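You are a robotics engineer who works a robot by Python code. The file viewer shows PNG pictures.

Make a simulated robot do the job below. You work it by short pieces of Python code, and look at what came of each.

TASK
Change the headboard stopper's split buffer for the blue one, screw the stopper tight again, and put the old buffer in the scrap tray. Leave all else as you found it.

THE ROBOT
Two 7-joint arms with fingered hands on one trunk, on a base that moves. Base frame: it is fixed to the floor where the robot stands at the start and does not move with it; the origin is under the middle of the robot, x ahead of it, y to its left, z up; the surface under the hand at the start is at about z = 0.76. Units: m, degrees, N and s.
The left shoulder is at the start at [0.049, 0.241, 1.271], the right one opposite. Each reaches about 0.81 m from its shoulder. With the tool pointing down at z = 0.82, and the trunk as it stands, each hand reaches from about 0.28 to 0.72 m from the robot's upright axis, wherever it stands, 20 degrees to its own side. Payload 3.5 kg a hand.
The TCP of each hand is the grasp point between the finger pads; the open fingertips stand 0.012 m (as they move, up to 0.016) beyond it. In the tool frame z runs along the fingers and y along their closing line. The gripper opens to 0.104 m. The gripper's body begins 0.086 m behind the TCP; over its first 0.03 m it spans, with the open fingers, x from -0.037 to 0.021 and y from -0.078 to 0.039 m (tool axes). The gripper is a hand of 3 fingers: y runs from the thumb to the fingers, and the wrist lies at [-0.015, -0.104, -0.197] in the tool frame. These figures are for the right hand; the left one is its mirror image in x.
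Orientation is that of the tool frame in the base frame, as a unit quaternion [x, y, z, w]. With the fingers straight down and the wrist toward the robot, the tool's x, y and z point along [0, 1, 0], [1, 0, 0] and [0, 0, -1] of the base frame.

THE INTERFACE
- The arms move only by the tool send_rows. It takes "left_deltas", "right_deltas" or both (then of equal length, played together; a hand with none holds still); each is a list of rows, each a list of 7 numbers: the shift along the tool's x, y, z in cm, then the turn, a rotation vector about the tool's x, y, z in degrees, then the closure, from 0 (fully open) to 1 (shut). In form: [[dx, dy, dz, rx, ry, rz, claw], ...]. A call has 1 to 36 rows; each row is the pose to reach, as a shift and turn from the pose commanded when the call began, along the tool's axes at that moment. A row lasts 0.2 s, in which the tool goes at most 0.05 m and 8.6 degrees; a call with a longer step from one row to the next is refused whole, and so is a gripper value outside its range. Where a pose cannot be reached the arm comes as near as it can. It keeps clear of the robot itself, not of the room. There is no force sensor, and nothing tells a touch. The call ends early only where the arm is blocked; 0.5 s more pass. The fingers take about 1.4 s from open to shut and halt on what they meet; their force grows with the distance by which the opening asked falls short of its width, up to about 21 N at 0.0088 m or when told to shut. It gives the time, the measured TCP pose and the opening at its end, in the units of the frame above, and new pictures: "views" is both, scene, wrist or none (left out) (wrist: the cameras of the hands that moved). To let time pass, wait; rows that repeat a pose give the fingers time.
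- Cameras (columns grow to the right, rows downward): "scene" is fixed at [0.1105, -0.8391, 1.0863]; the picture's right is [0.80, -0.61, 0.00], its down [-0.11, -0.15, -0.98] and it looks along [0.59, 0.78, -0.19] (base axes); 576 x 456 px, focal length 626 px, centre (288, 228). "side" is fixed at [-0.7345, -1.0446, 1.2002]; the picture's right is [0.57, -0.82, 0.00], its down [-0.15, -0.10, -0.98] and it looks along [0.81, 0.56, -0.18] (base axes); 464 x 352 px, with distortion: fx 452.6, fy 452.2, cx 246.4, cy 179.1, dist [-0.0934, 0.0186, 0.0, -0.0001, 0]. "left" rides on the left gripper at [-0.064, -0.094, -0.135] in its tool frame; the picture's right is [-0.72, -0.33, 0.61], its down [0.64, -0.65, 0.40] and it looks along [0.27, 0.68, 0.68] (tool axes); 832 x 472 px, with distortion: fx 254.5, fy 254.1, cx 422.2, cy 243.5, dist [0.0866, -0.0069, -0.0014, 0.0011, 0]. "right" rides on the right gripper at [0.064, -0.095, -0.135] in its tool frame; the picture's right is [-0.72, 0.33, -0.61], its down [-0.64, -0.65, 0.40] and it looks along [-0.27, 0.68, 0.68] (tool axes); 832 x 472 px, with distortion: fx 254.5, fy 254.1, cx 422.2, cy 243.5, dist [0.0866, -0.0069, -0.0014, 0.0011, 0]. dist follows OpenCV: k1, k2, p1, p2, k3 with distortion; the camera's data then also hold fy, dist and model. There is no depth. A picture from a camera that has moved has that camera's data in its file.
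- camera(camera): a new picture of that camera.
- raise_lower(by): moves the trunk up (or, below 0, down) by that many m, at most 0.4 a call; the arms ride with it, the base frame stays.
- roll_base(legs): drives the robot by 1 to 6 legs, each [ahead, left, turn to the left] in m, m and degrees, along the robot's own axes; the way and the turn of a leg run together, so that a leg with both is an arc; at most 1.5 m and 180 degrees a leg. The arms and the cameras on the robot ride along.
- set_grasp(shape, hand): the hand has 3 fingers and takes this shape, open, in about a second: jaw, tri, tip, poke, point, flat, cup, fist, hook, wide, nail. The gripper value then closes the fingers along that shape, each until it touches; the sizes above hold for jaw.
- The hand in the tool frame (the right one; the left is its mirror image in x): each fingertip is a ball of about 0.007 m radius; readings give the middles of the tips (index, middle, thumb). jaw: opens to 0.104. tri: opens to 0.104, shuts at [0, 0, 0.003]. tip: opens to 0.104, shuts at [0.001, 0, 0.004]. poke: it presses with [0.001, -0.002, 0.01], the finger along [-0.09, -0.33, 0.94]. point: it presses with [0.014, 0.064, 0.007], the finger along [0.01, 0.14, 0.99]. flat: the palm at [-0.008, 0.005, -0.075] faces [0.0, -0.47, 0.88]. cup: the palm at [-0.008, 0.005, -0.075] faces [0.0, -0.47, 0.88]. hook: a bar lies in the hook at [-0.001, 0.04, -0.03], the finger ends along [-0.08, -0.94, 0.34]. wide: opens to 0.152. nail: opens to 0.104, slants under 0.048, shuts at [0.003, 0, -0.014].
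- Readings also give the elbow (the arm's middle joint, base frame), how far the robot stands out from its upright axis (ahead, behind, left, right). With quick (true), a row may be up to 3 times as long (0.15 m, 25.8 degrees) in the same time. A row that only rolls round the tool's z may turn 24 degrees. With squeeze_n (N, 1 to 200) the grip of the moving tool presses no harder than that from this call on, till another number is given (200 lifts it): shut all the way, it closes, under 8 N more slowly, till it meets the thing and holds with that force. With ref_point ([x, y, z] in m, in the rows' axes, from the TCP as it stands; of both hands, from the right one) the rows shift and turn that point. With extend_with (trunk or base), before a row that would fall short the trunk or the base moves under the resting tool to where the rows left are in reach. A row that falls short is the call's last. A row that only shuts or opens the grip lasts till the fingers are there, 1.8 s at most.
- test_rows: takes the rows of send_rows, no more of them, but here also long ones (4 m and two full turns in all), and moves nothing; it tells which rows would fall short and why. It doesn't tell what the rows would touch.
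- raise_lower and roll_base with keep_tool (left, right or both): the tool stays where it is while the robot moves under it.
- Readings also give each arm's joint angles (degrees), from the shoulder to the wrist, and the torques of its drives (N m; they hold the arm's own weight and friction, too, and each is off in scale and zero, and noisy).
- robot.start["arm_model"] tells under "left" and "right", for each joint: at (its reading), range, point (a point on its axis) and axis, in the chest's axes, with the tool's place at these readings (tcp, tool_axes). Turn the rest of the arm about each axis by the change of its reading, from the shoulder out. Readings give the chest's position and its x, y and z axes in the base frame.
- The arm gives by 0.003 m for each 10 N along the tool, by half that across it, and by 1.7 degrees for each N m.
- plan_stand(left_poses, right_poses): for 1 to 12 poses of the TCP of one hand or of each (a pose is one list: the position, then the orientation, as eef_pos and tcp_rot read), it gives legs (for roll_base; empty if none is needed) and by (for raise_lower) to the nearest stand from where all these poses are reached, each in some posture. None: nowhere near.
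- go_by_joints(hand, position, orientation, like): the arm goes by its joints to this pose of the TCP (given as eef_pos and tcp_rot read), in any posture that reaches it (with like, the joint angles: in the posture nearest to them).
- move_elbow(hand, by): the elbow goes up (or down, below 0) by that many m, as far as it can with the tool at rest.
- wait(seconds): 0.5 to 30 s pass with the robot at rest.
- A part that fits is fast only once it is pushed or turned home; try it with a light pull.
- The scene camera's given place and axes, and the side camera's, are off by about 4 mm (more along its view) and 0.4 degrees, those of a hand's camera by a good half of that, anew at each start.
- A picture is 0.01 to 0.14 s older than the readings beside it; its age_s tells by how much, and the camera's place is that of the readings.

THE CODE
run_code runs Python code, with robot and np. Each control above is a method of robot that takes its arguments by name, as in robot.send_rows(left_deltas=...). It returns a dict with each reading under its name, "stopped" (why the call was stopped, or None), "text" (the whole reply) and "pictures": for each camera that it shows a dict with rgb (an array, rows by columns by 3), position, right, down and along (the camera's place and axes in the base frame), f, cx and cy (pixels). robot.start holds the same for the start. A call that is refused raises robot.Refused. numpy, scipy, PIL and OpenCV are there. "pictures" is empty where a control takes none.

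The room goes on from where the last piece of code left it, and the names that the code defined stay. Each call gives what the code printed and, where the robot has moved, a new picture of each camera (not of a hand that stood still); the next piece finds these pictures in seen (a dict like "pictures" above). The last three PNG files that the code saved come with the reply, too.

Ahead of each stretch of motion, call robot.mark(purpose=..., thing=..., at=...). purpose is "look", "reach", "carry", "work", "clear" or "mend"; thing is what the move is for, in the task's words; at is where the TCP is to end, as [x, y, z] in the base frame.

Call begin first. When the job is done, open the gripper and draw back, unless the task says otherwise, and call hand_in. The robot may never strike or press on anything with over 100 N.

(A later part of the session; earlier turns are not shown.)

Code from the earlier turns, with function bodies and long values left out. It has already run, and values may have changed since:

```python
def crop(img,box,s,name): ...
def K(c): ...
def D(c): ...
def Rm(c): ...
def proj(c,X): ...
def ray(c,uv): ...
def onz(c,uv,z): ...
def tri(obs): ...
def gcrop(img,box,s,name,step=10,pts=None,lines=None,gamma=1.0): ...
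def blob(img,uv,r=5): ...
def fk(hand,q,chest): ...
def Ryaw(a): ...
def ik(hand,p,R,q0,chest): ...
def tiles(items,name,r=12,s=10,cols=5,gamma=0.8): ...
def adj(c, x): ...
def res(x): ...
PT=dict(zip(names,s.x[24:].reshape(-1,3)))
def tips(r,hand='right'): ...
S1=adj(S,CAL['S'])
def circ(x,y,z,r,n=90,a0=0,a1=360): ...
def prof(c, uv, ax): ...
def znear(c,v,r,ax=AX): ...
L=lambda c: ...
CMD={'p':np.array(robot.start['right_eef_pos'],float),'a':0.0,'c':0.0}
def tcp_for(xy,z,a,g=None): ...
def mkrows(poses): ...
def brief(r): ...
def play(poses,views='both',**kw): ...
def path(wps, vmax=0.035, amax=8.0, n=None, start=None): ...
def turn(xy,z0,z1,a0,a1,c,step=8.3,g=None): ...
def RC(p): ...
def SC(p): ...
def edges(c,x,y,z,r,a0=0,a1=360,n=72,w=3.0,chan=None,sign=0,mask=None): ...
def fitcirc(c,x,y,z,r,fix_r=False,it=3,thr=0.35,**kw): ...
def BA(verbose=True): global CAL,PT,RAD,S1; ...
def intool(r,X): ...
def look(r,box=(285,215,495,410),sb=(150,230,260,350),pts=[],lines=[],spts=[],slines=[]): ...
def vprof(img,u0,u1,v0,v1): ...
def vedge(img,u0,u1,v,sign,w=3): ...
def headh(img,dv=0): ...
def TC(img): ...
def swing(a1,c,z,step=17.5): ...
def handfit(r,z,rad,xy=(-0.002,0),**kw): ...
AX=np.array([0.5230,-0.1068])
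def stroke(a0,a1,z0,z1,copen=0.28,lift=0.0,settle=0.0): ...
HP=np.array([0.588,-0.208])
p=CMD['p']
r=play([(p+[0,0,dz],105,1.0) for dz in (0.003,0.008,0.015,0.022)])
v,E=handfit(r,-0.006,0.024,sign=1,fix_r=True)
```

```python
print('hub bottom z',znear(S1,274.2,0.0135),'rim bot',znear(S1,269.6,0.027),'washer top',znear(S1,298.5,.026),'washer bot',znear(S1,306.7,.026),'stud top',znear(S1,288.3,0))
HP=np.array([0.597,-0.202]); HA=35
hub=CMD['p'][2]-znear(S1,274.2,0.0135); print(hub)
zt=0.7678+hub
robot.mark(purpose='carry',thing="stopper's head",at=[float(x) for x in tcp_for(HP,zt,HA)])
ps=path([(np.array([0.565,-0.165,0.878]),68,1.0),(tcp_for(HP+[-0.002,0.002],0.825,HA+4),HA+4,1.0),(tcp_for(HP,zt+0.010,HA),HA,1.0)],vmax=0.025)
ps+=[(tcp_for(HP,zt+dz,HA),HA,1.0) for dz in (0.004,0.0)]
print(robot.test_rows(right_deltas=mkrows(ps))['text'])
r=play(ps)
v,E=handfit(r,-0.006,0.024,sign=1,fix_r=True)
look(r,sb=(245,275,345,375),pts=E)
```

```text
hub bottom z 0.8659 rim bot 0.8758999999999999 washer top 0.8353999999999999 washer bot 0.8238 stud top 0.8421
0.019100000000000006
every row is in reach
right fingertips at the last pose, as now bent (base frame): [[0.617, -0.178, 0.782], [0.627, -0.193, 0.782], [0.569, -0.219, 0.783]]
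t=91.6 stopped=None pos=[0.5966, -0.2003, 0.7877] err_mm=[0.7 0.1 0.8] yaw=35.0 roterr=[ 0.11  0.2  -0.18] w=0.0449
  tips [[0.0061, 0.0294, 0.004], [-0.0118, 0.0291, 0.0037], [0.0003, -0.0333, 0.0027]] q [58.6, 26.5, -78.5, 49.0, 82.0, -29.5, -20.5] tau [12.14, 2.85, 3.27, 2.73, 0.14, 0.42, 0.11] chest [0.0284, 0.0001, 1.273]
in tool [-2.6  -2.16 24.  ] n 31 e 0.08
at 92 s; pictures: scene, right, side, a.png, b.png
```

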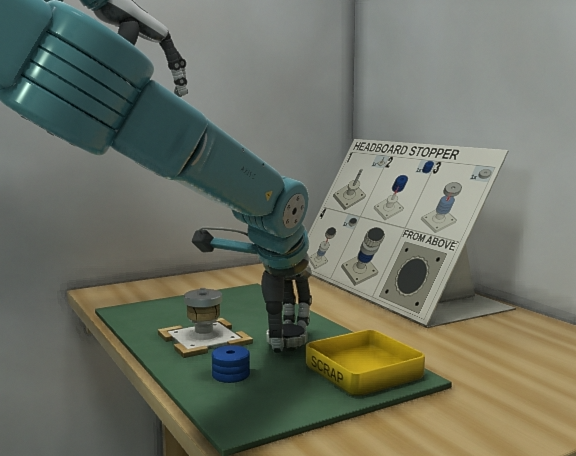

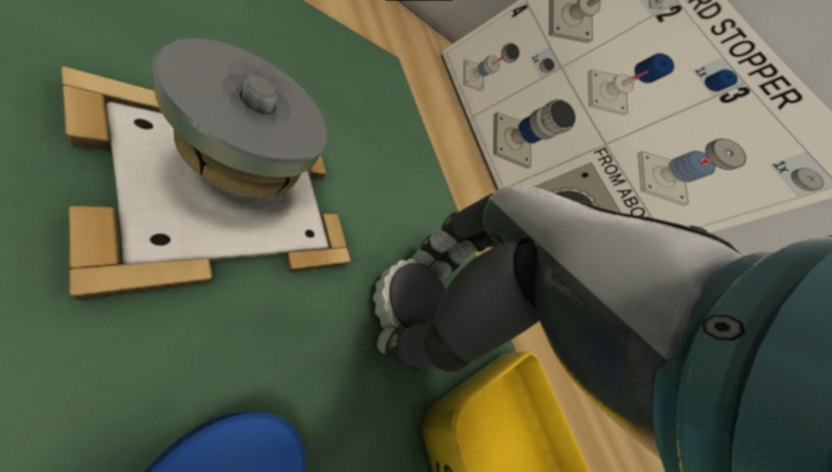

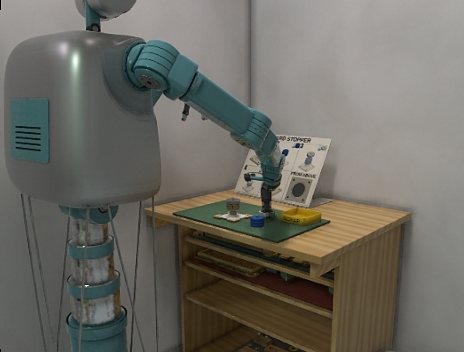

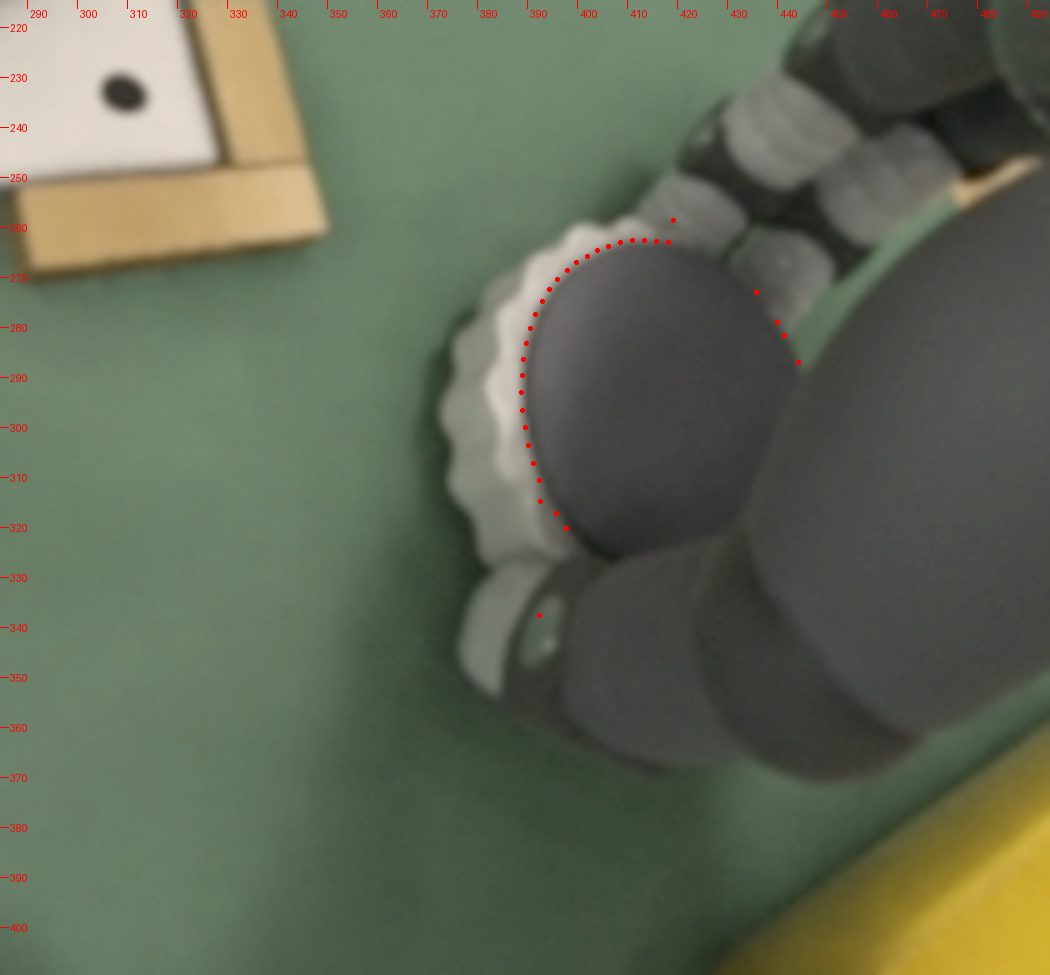

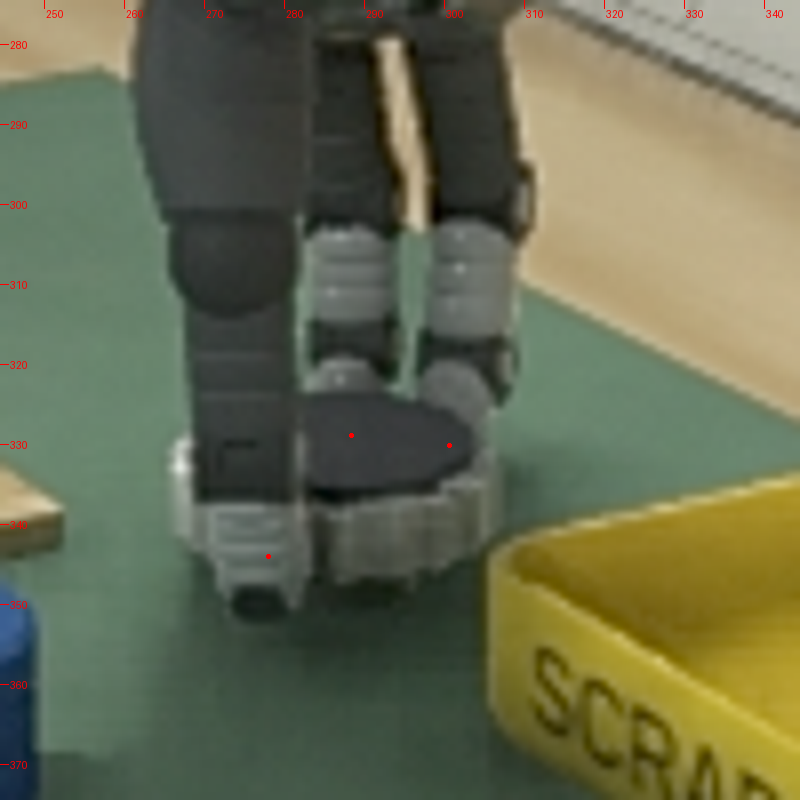

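```python
RHdown=r
c=RC(r['pictures']['right'])
ob={}
for k,uv in {'A':(143.5,123.5),'B':(160,239.5),'C':(309.3,233.3)}.items():
    ob[k]=blob(c['rgb'],uv,13 if k!='C' else 8); print(k,ob[k],onz(c,ob[k],PT[k][2]),PT[k])
gcrop(c['rgb'],(135,25,345,215),5,'a.png',gamma=0.8,lines=[proj(c,circ(*AX,z,rr)) for z,rr in [(.8354,.026),(.8238,.026),(.842,.004)]])
gcrop(c['rgb'],(215,60,300,130),12,'b.png',gamma=0.8,step=5)
```

```text
A [143.3329 123.3629] [ 0.4958 -0.0777  0.7777] [ 0.4964 -0.0732  0.7777]
B [159.7802 239.1362] [ 0.4893 -0.1364  0.7774] [ 0.4892 -0.1328  0.7774]
C [309.2772 233.2923] [ 0.5478 -0.1427  0.7775] [ 0.5485 -0.1399  0.7775]
at 92 s; pictures: a.png, b.png
```

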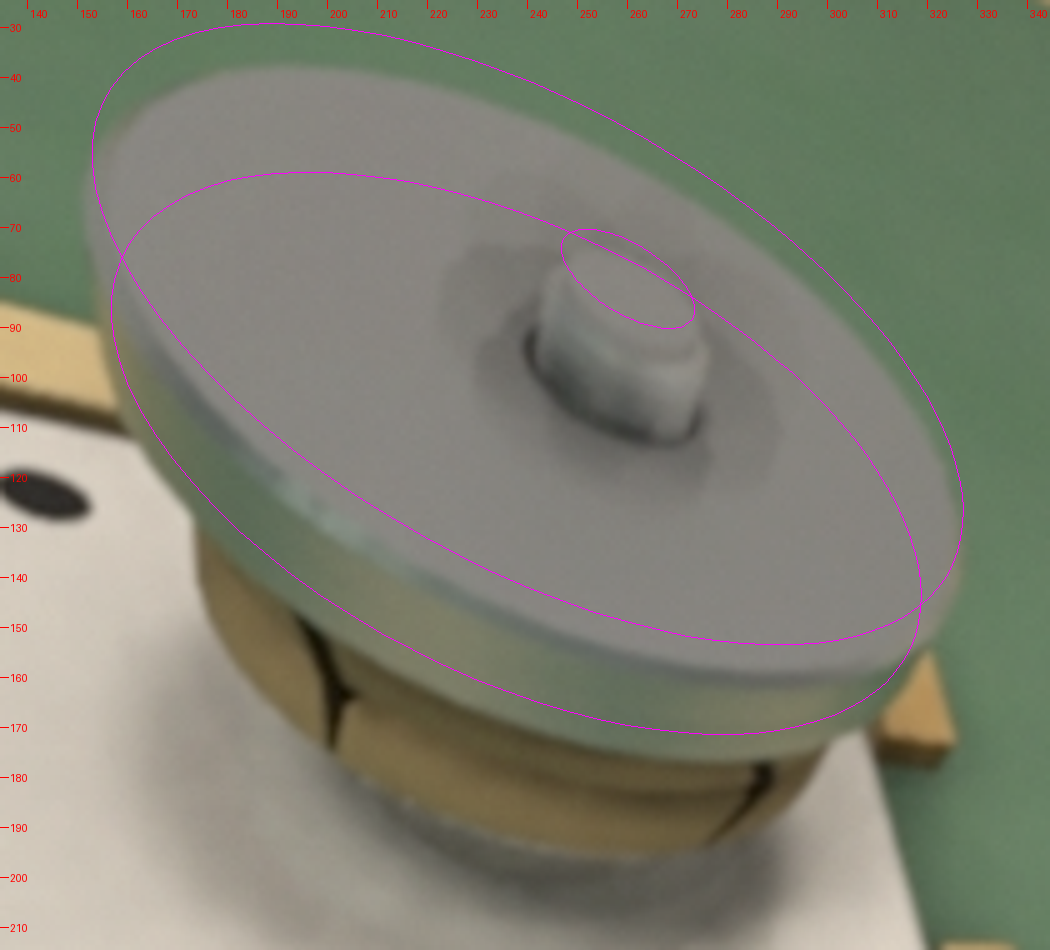

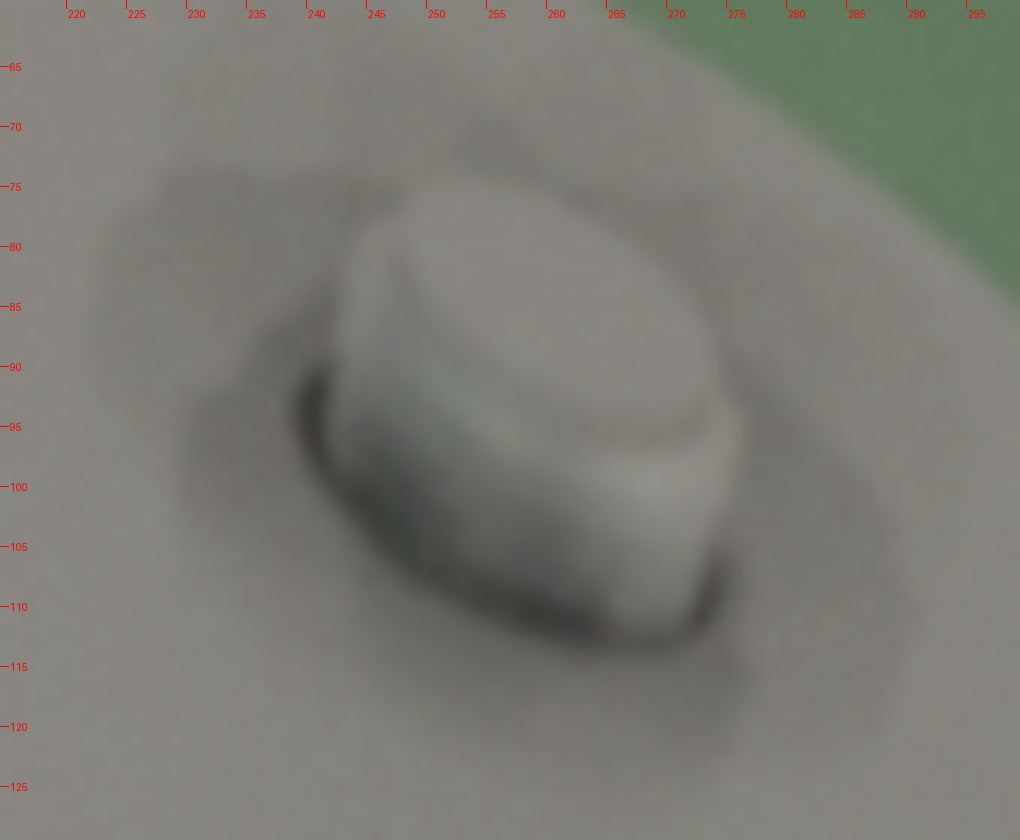

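```python
p=CMD['p']-np.array([0,0,0.0012])
robot.mark(purpose='clear',thing="stopper's head",at=[float(x) for x in p+[0,0,0.03]])
r=play([(p,HA,1.0),(p,HA,0.30)],views='both')
RHrel=r; v,E=handfit(r,-0.006,0.024,sign=1,fix_r=True); HREL=(dict(CMD),v)
robot.mark(purpose='reach',thing="washer",at=[float(x) for x in tcp_for(AX,0.8365,0)])
AX=np.array([0.5222,-0.1072])
ps=path([(p+[0,0,0.03],HA-2,0.30),(np.array([0.575,-0.172,0.862]),22,0.29),(tcp_for(AX+[0.004,-0.005],0.872,3),3,0.28),(tcp_for(AX,0.856,0),0,0.28),(tcp_for(AX,0.8365,0),0,0.28)],vmax=0.022)
r=play(ps)
look(r)
```

```text
t=93.1 stopped=None pos=[0.5957, -0.2003, 0.7857] err_mm=[-0.2  0.1 -0. ] yaw=35.0 roterr=[ 0.05  0.1  -0.18] w=0.0719
  tips [[0.0062, 0.0432, 0.0047], [-0.0123, 0.0429, 0.0041], [-0.0001, -0.0444, 0.0026]] q [58.5, 26.2, -78.3, 48.4, 82.2, -29.4, -21.0] tau [11.97, 2.59, 3.67, 2.52, 0.22, 0.37, 0.02] chest [0.0284, 0.0001, 1.273]
in tool [-3.15 -1.34 24.  ] n 28 e 0.06
t=95.7 stopped=None pos=[0.5218, -0.1051, 0.8356] err_mm=[-0.4  0.1 -0.9] yaw=0.0 roterr=[ 0.08 -0.24  0.  ] w=0.0731
  tips [[0.0056, 0.0445, 0.0038], [-0.0106, 0.0443, 0.0035], [-0.0001, -0.0444, 0.0026]] q [54.8, 26.6, -80.1, 89.0, 19.0, -66.0, 72.8] tau [9.99, 0.66, 4.27, 3.77, -0.37, 0.22, 0.06] chest [0.0299, 0.0002, 1.2709]
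at 96 s; pictures: scene, right, side, a.png, b.png
```

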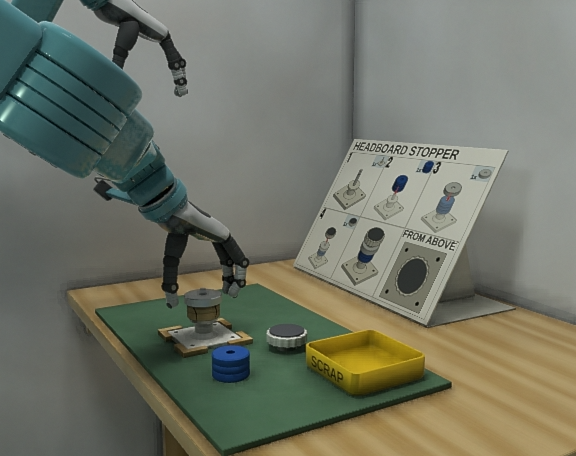

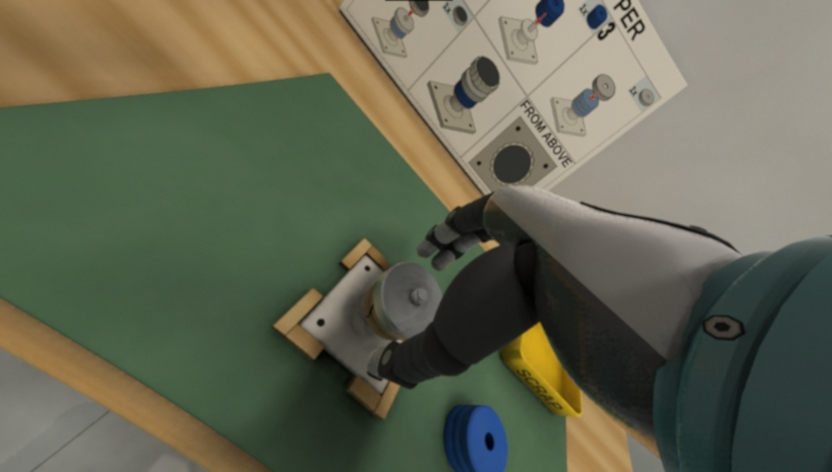

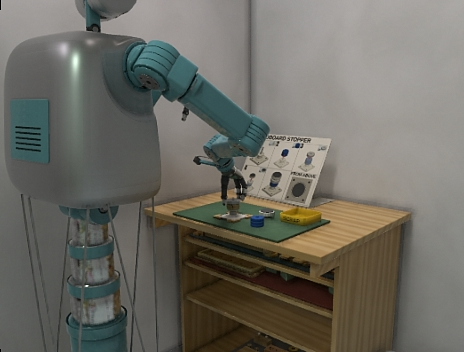

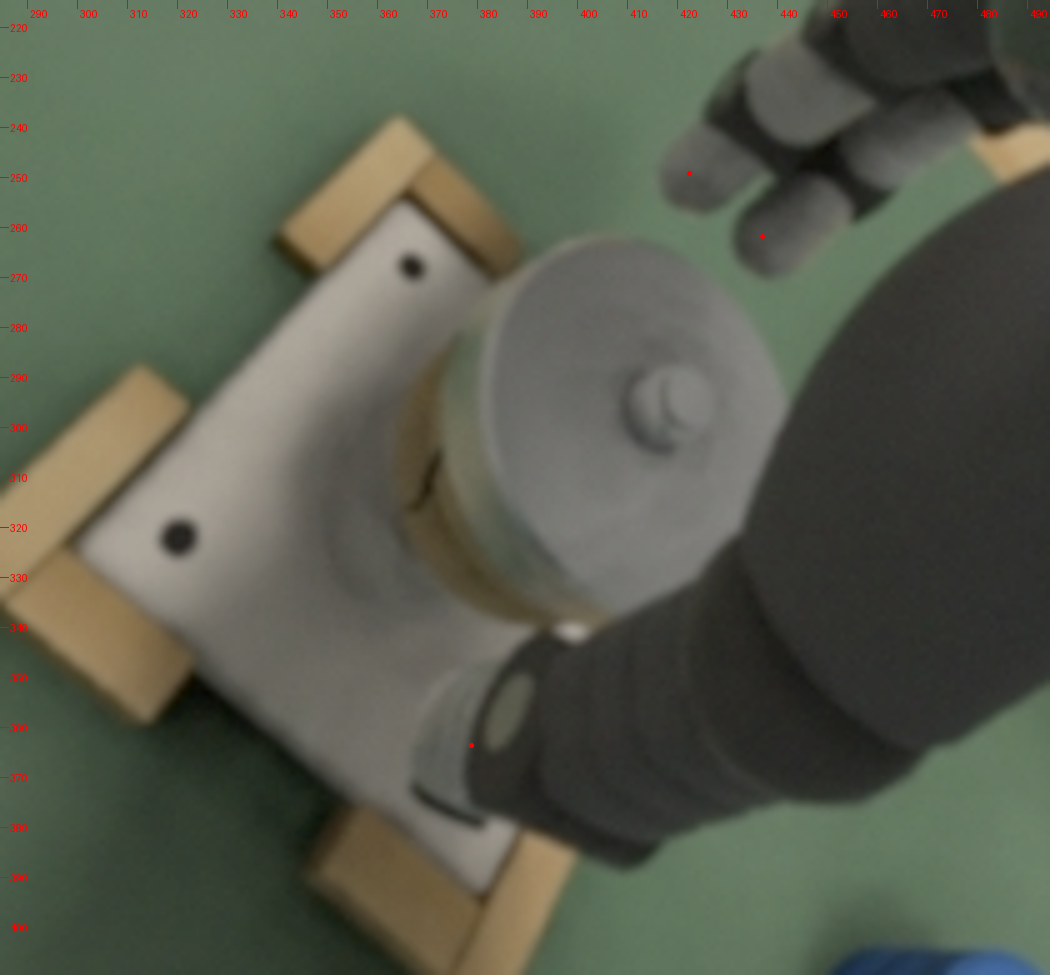

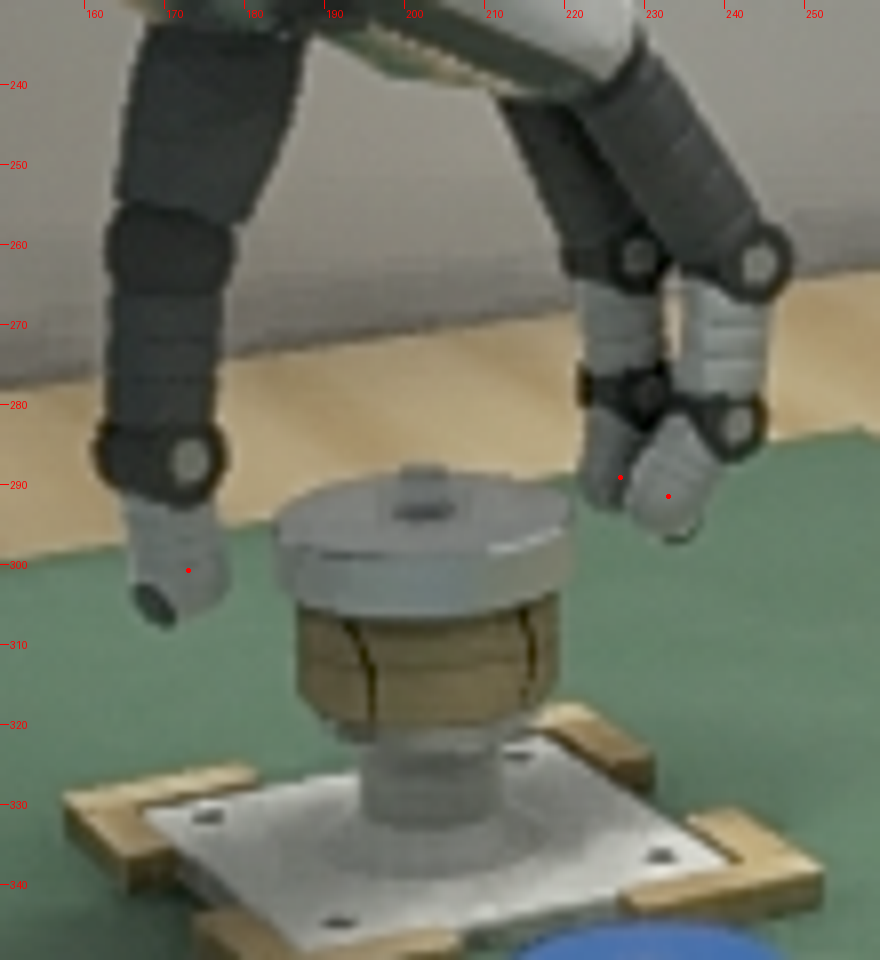

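```python
RW0=r
def sil(c,cyl,n=180):
    # outline of stacked cylinders (x,y,z0,z1,r) in camera c
    return [proj(c,circ(x,y,z,rr,n)) for x,y,z0,z1,rr in cyl for z in (z0,z1)]
c=TC(r['pictures']['right']['rgb'])
print(onz(c,(415.7,297.3),0.0005),onz(c,(422.2,295),-0.0062))
for k,uv in {'A':(320.3,322),'D':(366.8,267.8)}.items():
    uv=blob(c['rgb'],uv,6); print(k,uv,onz(c,uv,0.8358-0.7775))
hA=onz(c,blob(c['rgb'],(320.3,322),6),0.8358-0.7775);hD=onz(c,blob(c['rgb'],(366.8,267.8),6),0.8358-0.7775)
d=hD-hA; print(np.linalg.norm(d), (hA+hD)/2+np.array([-d[1],d[0],0])/2)
v,E,e=fitcirc(c,-0.002,0,0.0008,0.026,a0=20,a1=140,chan=(1,-2,1),sign=-1,fix_r=True); print(v,e,len(E))
gcrop(c['rgb'],(355,245,460,350),10,'a.png',gamma=0.7,pts=E,lines=sil(c,[(v[0],v[1],0.0008,0.0118,0.026),(v[0],v[1],0.0005,-0.0052,0.005)]))
```

```text
[-0.0028 -0.0001  0.0005] [-0.0032 -0.0001 -0.0062]
A [320.4108 322.1959] [ 0.0306 -0.0273  0.0583]
D [367.3345 268.3145] [0.024  0.0316 0.0583]
0.05928047382025023 [-0.0021 -0.0012  0.0583]
[-0.0022 -0.0008  0.026 ] 0.17500547724076665 72
at 96 s; pictures: a.png
```

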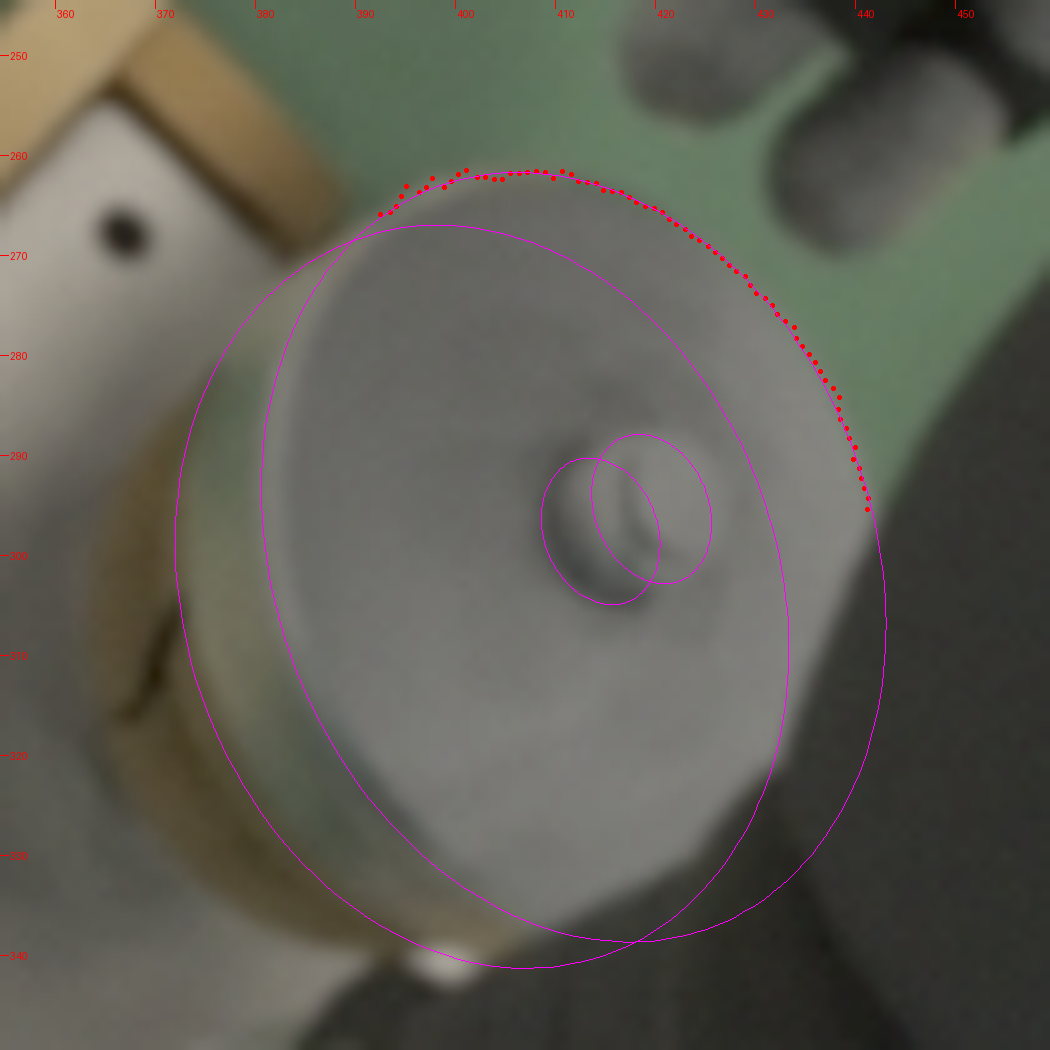

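```python
p=CMD['p'].copy()
r=play([(p,0,1.0)],squeeze_n=15); RW1=r
WP=np.array([0.53,0.0])
robot.mark(purpose='carry',thing="washer",at=[float(x) for x in tcp_for(WP,0.780,0)])
r=play([(p+[0,0,dz],0,1.0) for dz in (0.002,0.006,0.011,0.016)]); RW2=r
for q in (RW1,RW2):
    c=TC(q['pictures']['right']['rgb'])
    print([blob(c['rgb'],uv,7) for uv in ([(320.3,322),(366.8,267.8)] if q is RW1 else [(313,325),(359,273)])])
gcrop(RW1['pictures']['right']['rgb'],(285,215,495,410),5,'c.png',gamma=0.7)
look(r)
```

```text
t=97.5 stopped=None pos=[0.5218, -0.1052, 0.8357] err_mm=[-0.4  0.  -0.8] yaw=0.0 roterr=[ 0.08 -0.24  0.  ] w=0.0447
  tips [[0.0065, 0.029, 0.0034], [-0.0106, 0.0274, 0.0043], [-0.0002, -0.032, 0.0031]] q [54.8, 26.6, -80.1, 89.1, 18.9, -65.9, 72.8] tau [10.14, 0.82, 4.53, 3.73, -0.31, 0.16, 0.02] chest [0.03, 0.0002, 1.2709]
t=98.7 stopped=None pos=[0.5228, -0.1061, 0.8521] err_mm=[ 0.6 -0.9 -0.4] yaw=0.0 roterr=[ 0.08 -0.24  0.  ] w=0.0446
  tips [[0.0062, 0.0276, 0.0039], [-0.012, 0.0278, 0.0043], [-0.0002, -0.032, 0.0031]] q [55.8, 27.5, -79.2, 91.6, 20.2, -68.2, 72.1] tau [10.96, 0.58, 4.69, 4.08, -0.27, 0.11, 0.01] chest [0.03, 0.0002, 1.2709]
[array([320.1201, 322.1239]), array([368.337 , 267.7057])]
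[array([312.2245, 326.6327]), array([360.6774, 272.0856])]
at 99 s; pictures: scene, right, side, c.png, a.png, b.png
```

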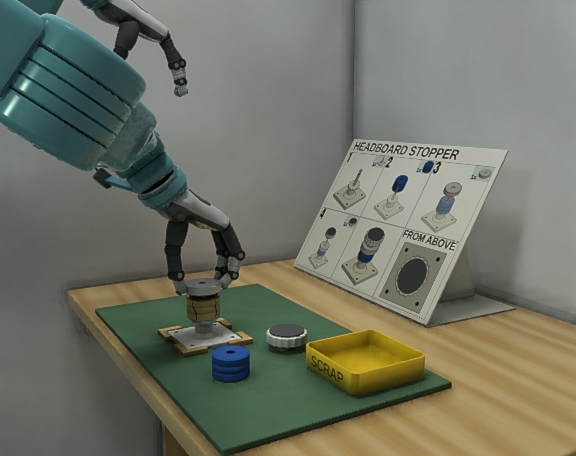

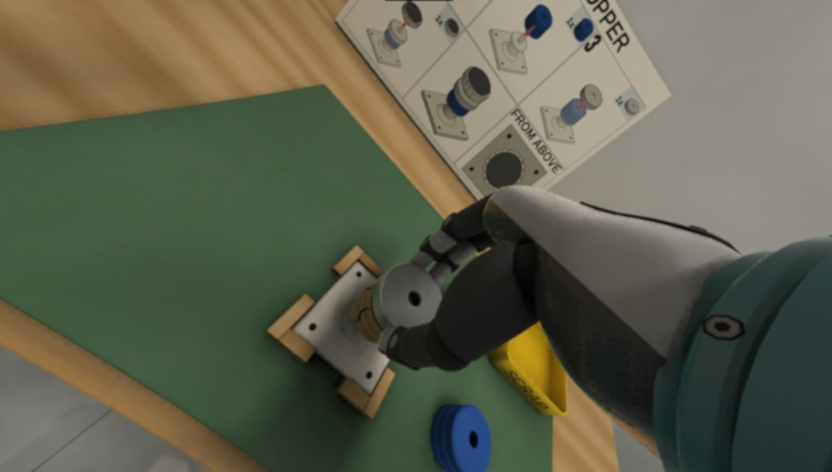

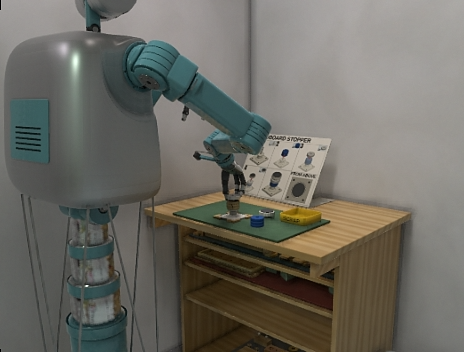

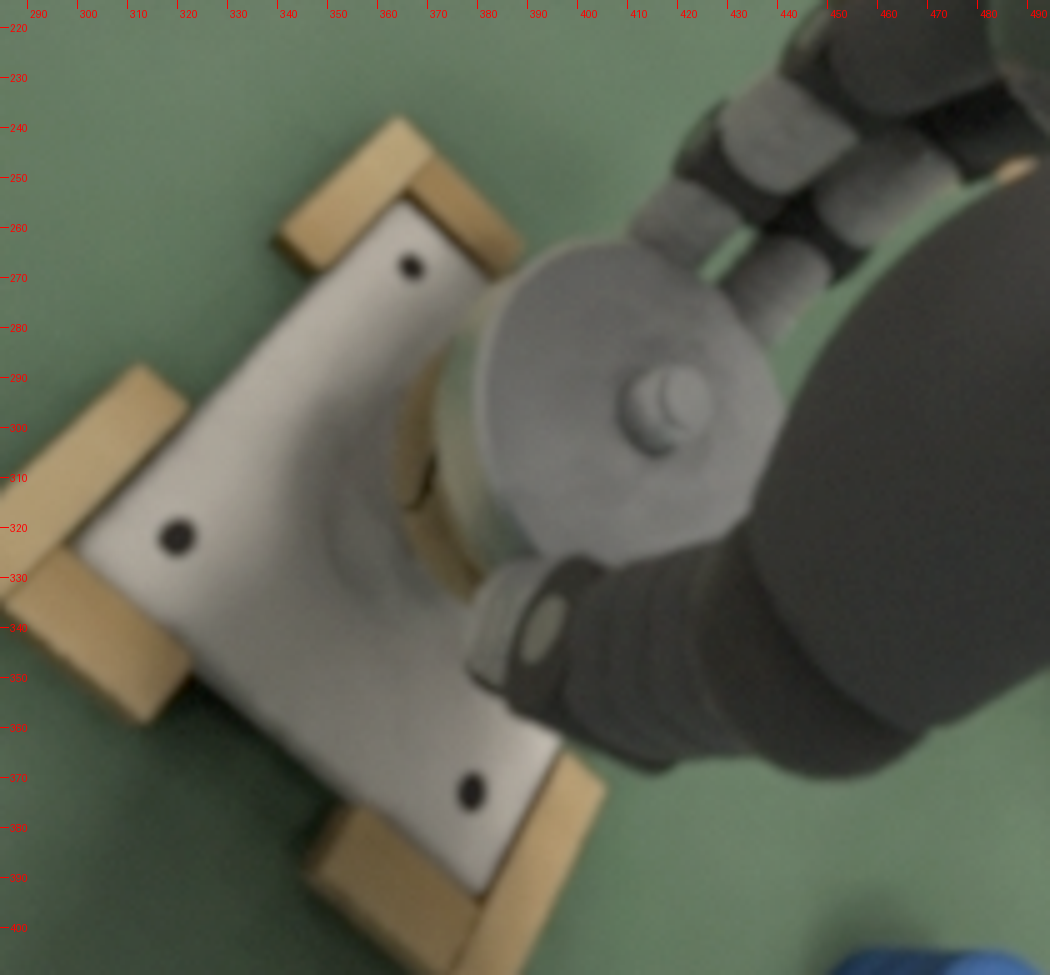

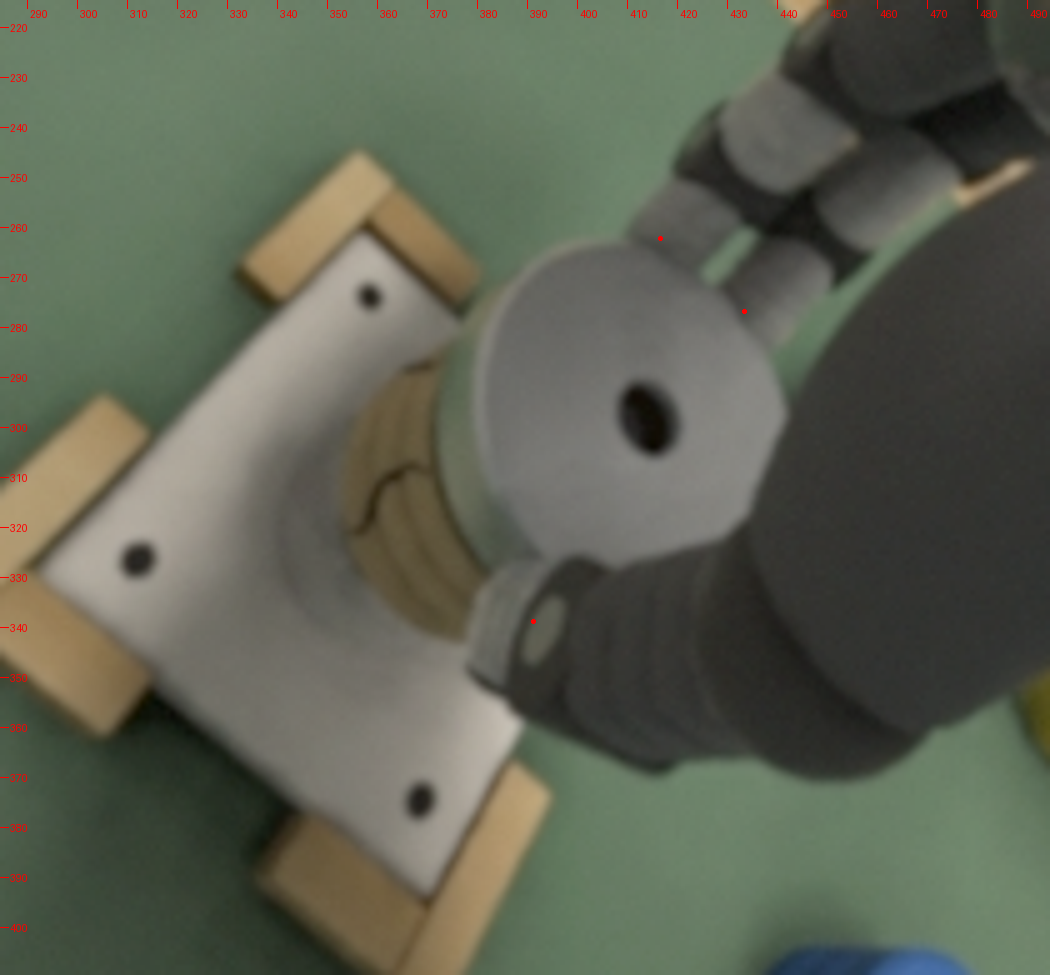

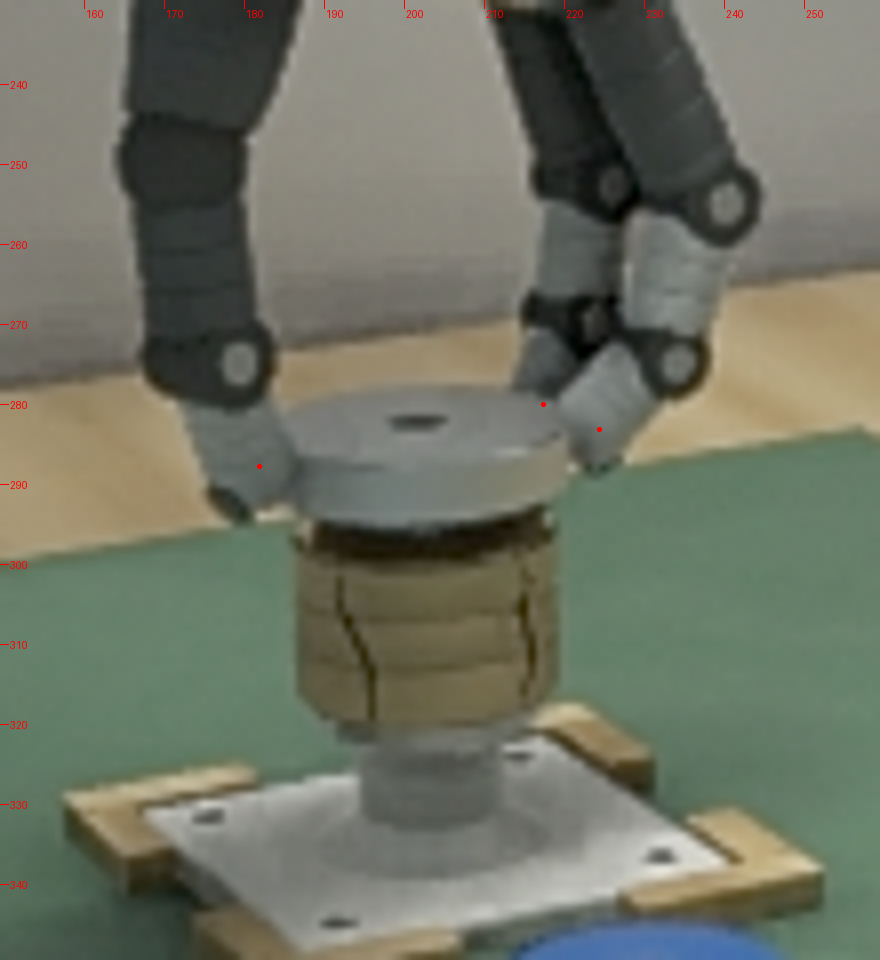

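```python
p=CMD['p'].copy()
ps=path([(p+[0,0.001,0.013],0,1.0),(tcp_for([0.526,-0.055],0.866,0),0,1.0),(tcp_for([0.5295,-0.006],0.825,0),0,1.0),(tcp_for(WP,0.790,0),0,1.0)],vmax=0.024)
ps=[(p+[0,0,0.006],0,1.0)]+path([(p+[0,0.006,0.015],0,1.0),(tcp_for([0.526,-0.055],0.866,0),0,1.0),(tcp_for([0.5295,-0.006],0.825,0),0,1.0),(tcp_for(WP,0.790,0),0,1.0)],vmax=0.024,start=(p+[0,0,0.006],0,1.0))
ps+=[(tcp_for(WP,z,0),0,1.0) for z in (0.7835,0.7795)]
print(np.array([q[0] for q in ps])); print(robot.test_rows(right_deltas=mkrows(ps))['text'])
r=play(ps); RW3=r
look(r,sb=(120,260,240,360))
```

```text
[[ 0.5222 -0.1052  0.8585]
 [ 0.5222 -0.0989  0.8675]
 [ 0.5237 -0.0777  0.8671]
 [ 0.5259 -0.0541  0.8661]
 [ 0.5274 -0.0334  0.8587]
 [ 0.5288 -0.0144  0.8421]
 [ 0.5295 -0.0035  0.8234]
 [ 0.5299  0.0012  0.8021]
 [ 0.53    0.002   0.79  ]
 [ 0.53    0.002   0.7835]
 [ 0.53    0.002   0.7795]]
every row is in reach
right fingertips at the last pose, as now bent (base frame): [[0.558, 0.008, 0.775], [0.558, -0.01, 0.775], [0.498, 0.002, 0.776]]
t=101.2 stopped=None pos=[0.5298, 0.0016, 0.781] err_mm=[-0.2 -0.4  1.5] yaw=0.0 roterr=[0. 0. 0.] w=0.045
  tips [[0.0062, 0.0276, 0.0039], [-0.0119, 0.0279, 0.0035], [-0.0008, -0.0319, 0.0034]] q [53.0, 3.4, -83.2, 60.7, 13.7, -59.3, 76.0] tau [9.45, -2.15, 2.81, 2.93, -0.03, 0.29, -0.01] chest [0.0286, -0.0003, 1.273]
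at 101 s; pictures: scene, right, side, a.png, b.png
```

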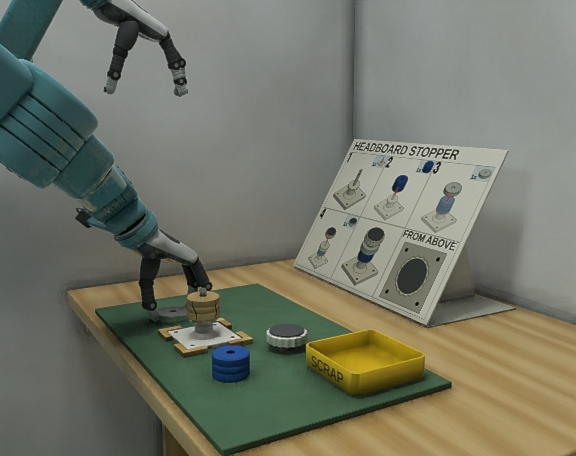

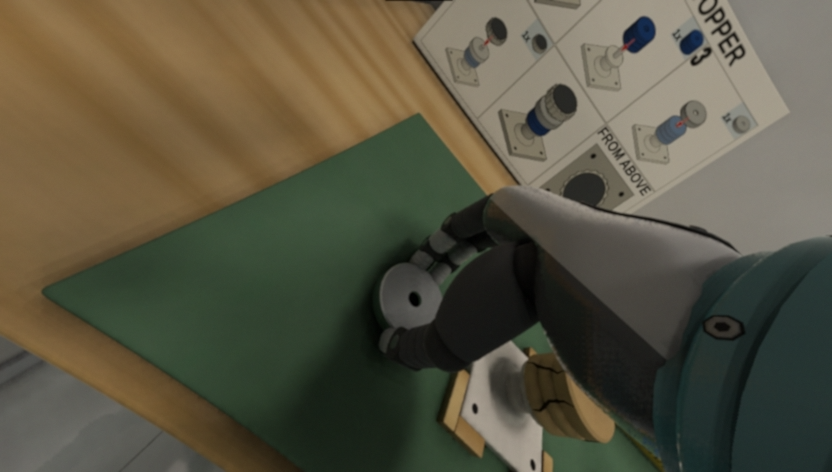

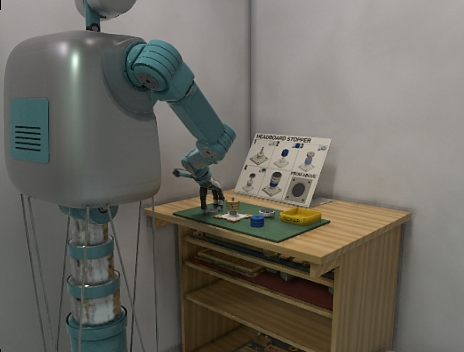

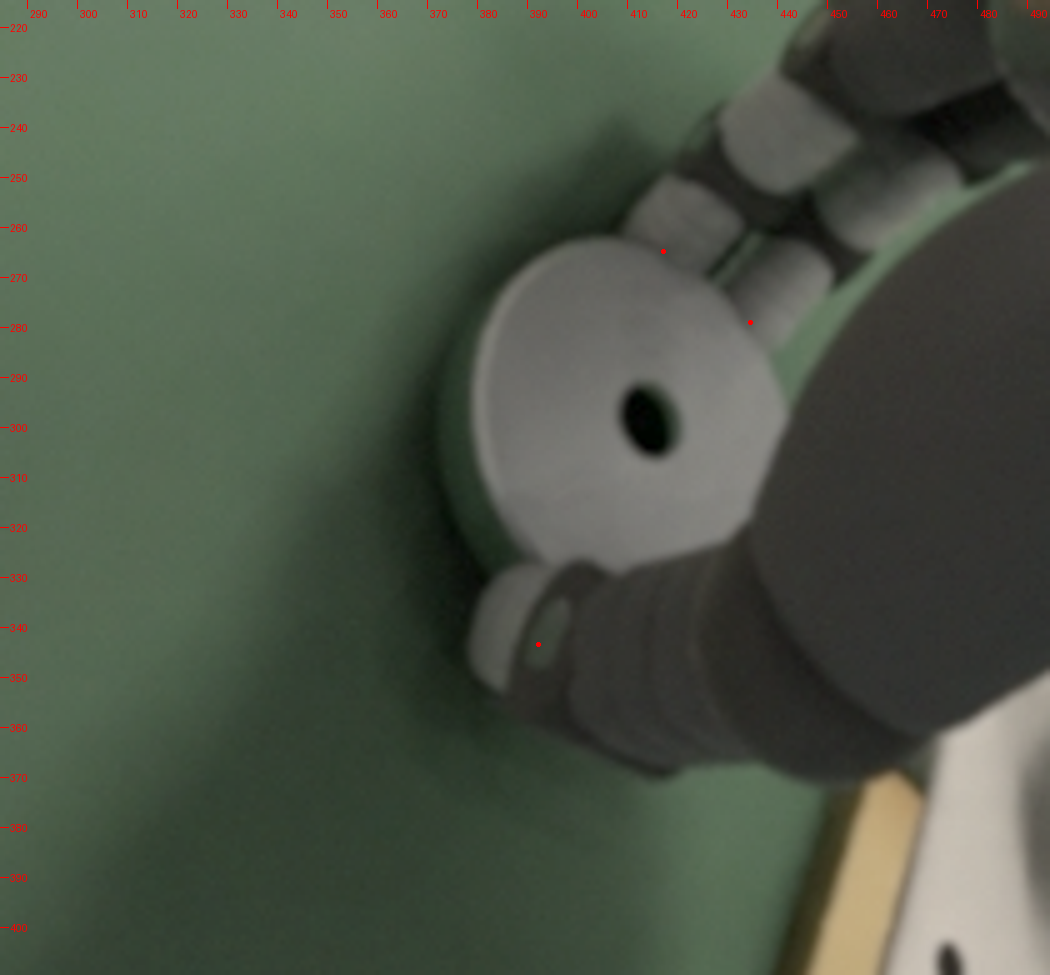

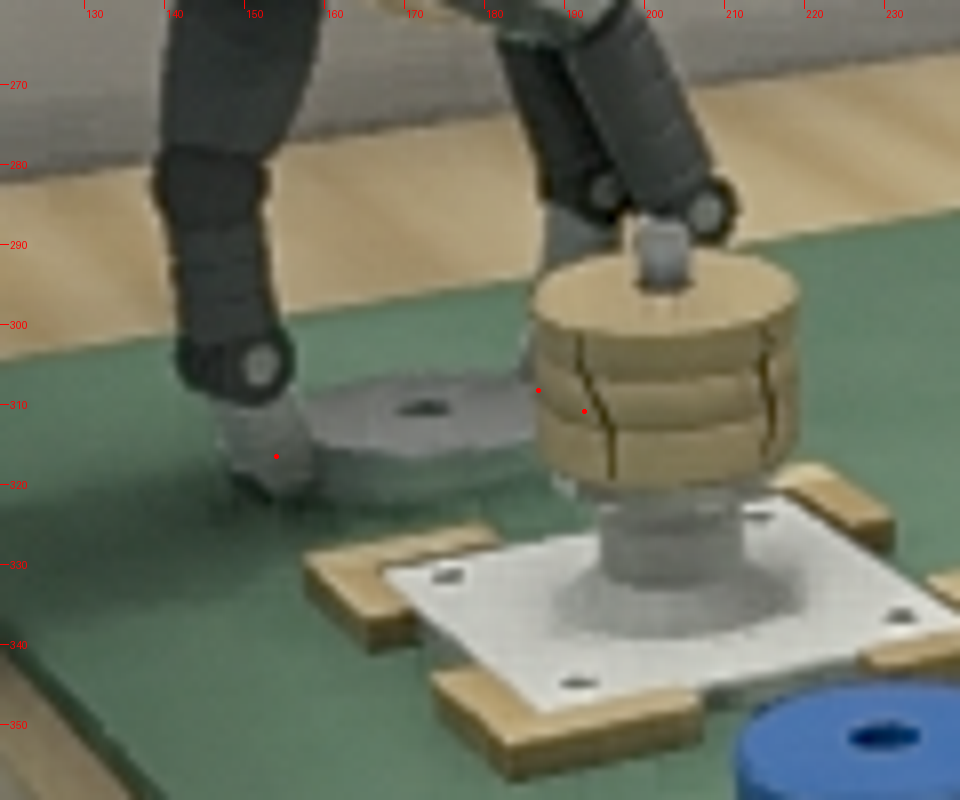

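```python
print('buffer top',znear(S1,301.2,.0222),'bottom',znear(S1,321.3,.0222),'stud top',znear(S1,287.8,0))
p=CMD['p'].copy()
robot.mark(purpose='clear',thing="washer",at=[float(x) for x in p+[0,0,0.03]])
r=play([(p,0,0.33)]); RW4=r
robot.mark(purpose='reach',thing="split buffer",at=[float(x) for x in tcp_for(AX,0.8235,0)])
ps=path([(p+[0,-0.002,0.035],0,0.33),(tcp_for([0.526,-0.05],0.858,0),0,0.34),(tcp_for(AX+[0.0005,0.008],0.859,0),0,0.35),(tcp_for(AX,0.842,0),0,0.35),(tcp_for(AX,0.8235,0),0,0.35)],vmax=0.024)
r=play(ps); RB0=r
c=TC(r['pictures']['right']['rgb'])
zt=r['right_eef_pos'][2]-0.8315
v,E,e=fitcirc(c,-0.002,0,zt,0.0222,a0=20,a1=140,chan=(1,-1,0),sign=-1,fix_r=True); print(v,e,len(E))
look(r,pts=E,lines=sil(c,[(v[0],v[1],zt,zt+0.029,0.0222),(v[0],v[1],zt,zt-0.0095,0.005)]))
```

```text
buffer top 0.8304 bottom 0.8018 stud top 0.8429
t=103.3 stopped=None pos=[0.5301, 0.0031, 0.7812] err_mm=[0.1 1.1 1.7] yaw=0.0 roterr=[0.16 0.   0.16] w=0.053
  tips [[0.0059, 0.0322, 0.0043], [-0.011, 0.0364, 0.004], [-0.0002, -0.0327, 0.0022]] q [53.0, 3.4, -83.2, 60.8, 13.7, -59.3, 76.0] tau [8.98, -0.87, 2.44, 2.18, -0.01, -0.02, 0.01] chest [0.0289, -0.0002, 1.2729]
t=105.6 stopped=None pos=[0.5229, -0.1065, 0.8232] err_mm=[ 0.7 -1.3 -0.3] yaw=0.0 roterr=[ 0.   -0.16  0.16] w=0.0691
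  tips [[0.0056, 0.0411, 0.0042], [-0.0107, 0.04, 0.0037], [-0.0005, -0.0419, 0.0033]] q [53.8, 25.7, -80.5, 86.4, 17.9, -63.9, 73.0] tau [10.1, 0.49, 4.3, 3.71, -0.37, 0.18, 0.1] chest [0.0287, 0.0005, 1.2721]
[-0.002   0.001   0.0222] 0.23073585105008038 59
at 106 s; pictures: scene, right, side, a.png, b.png
```

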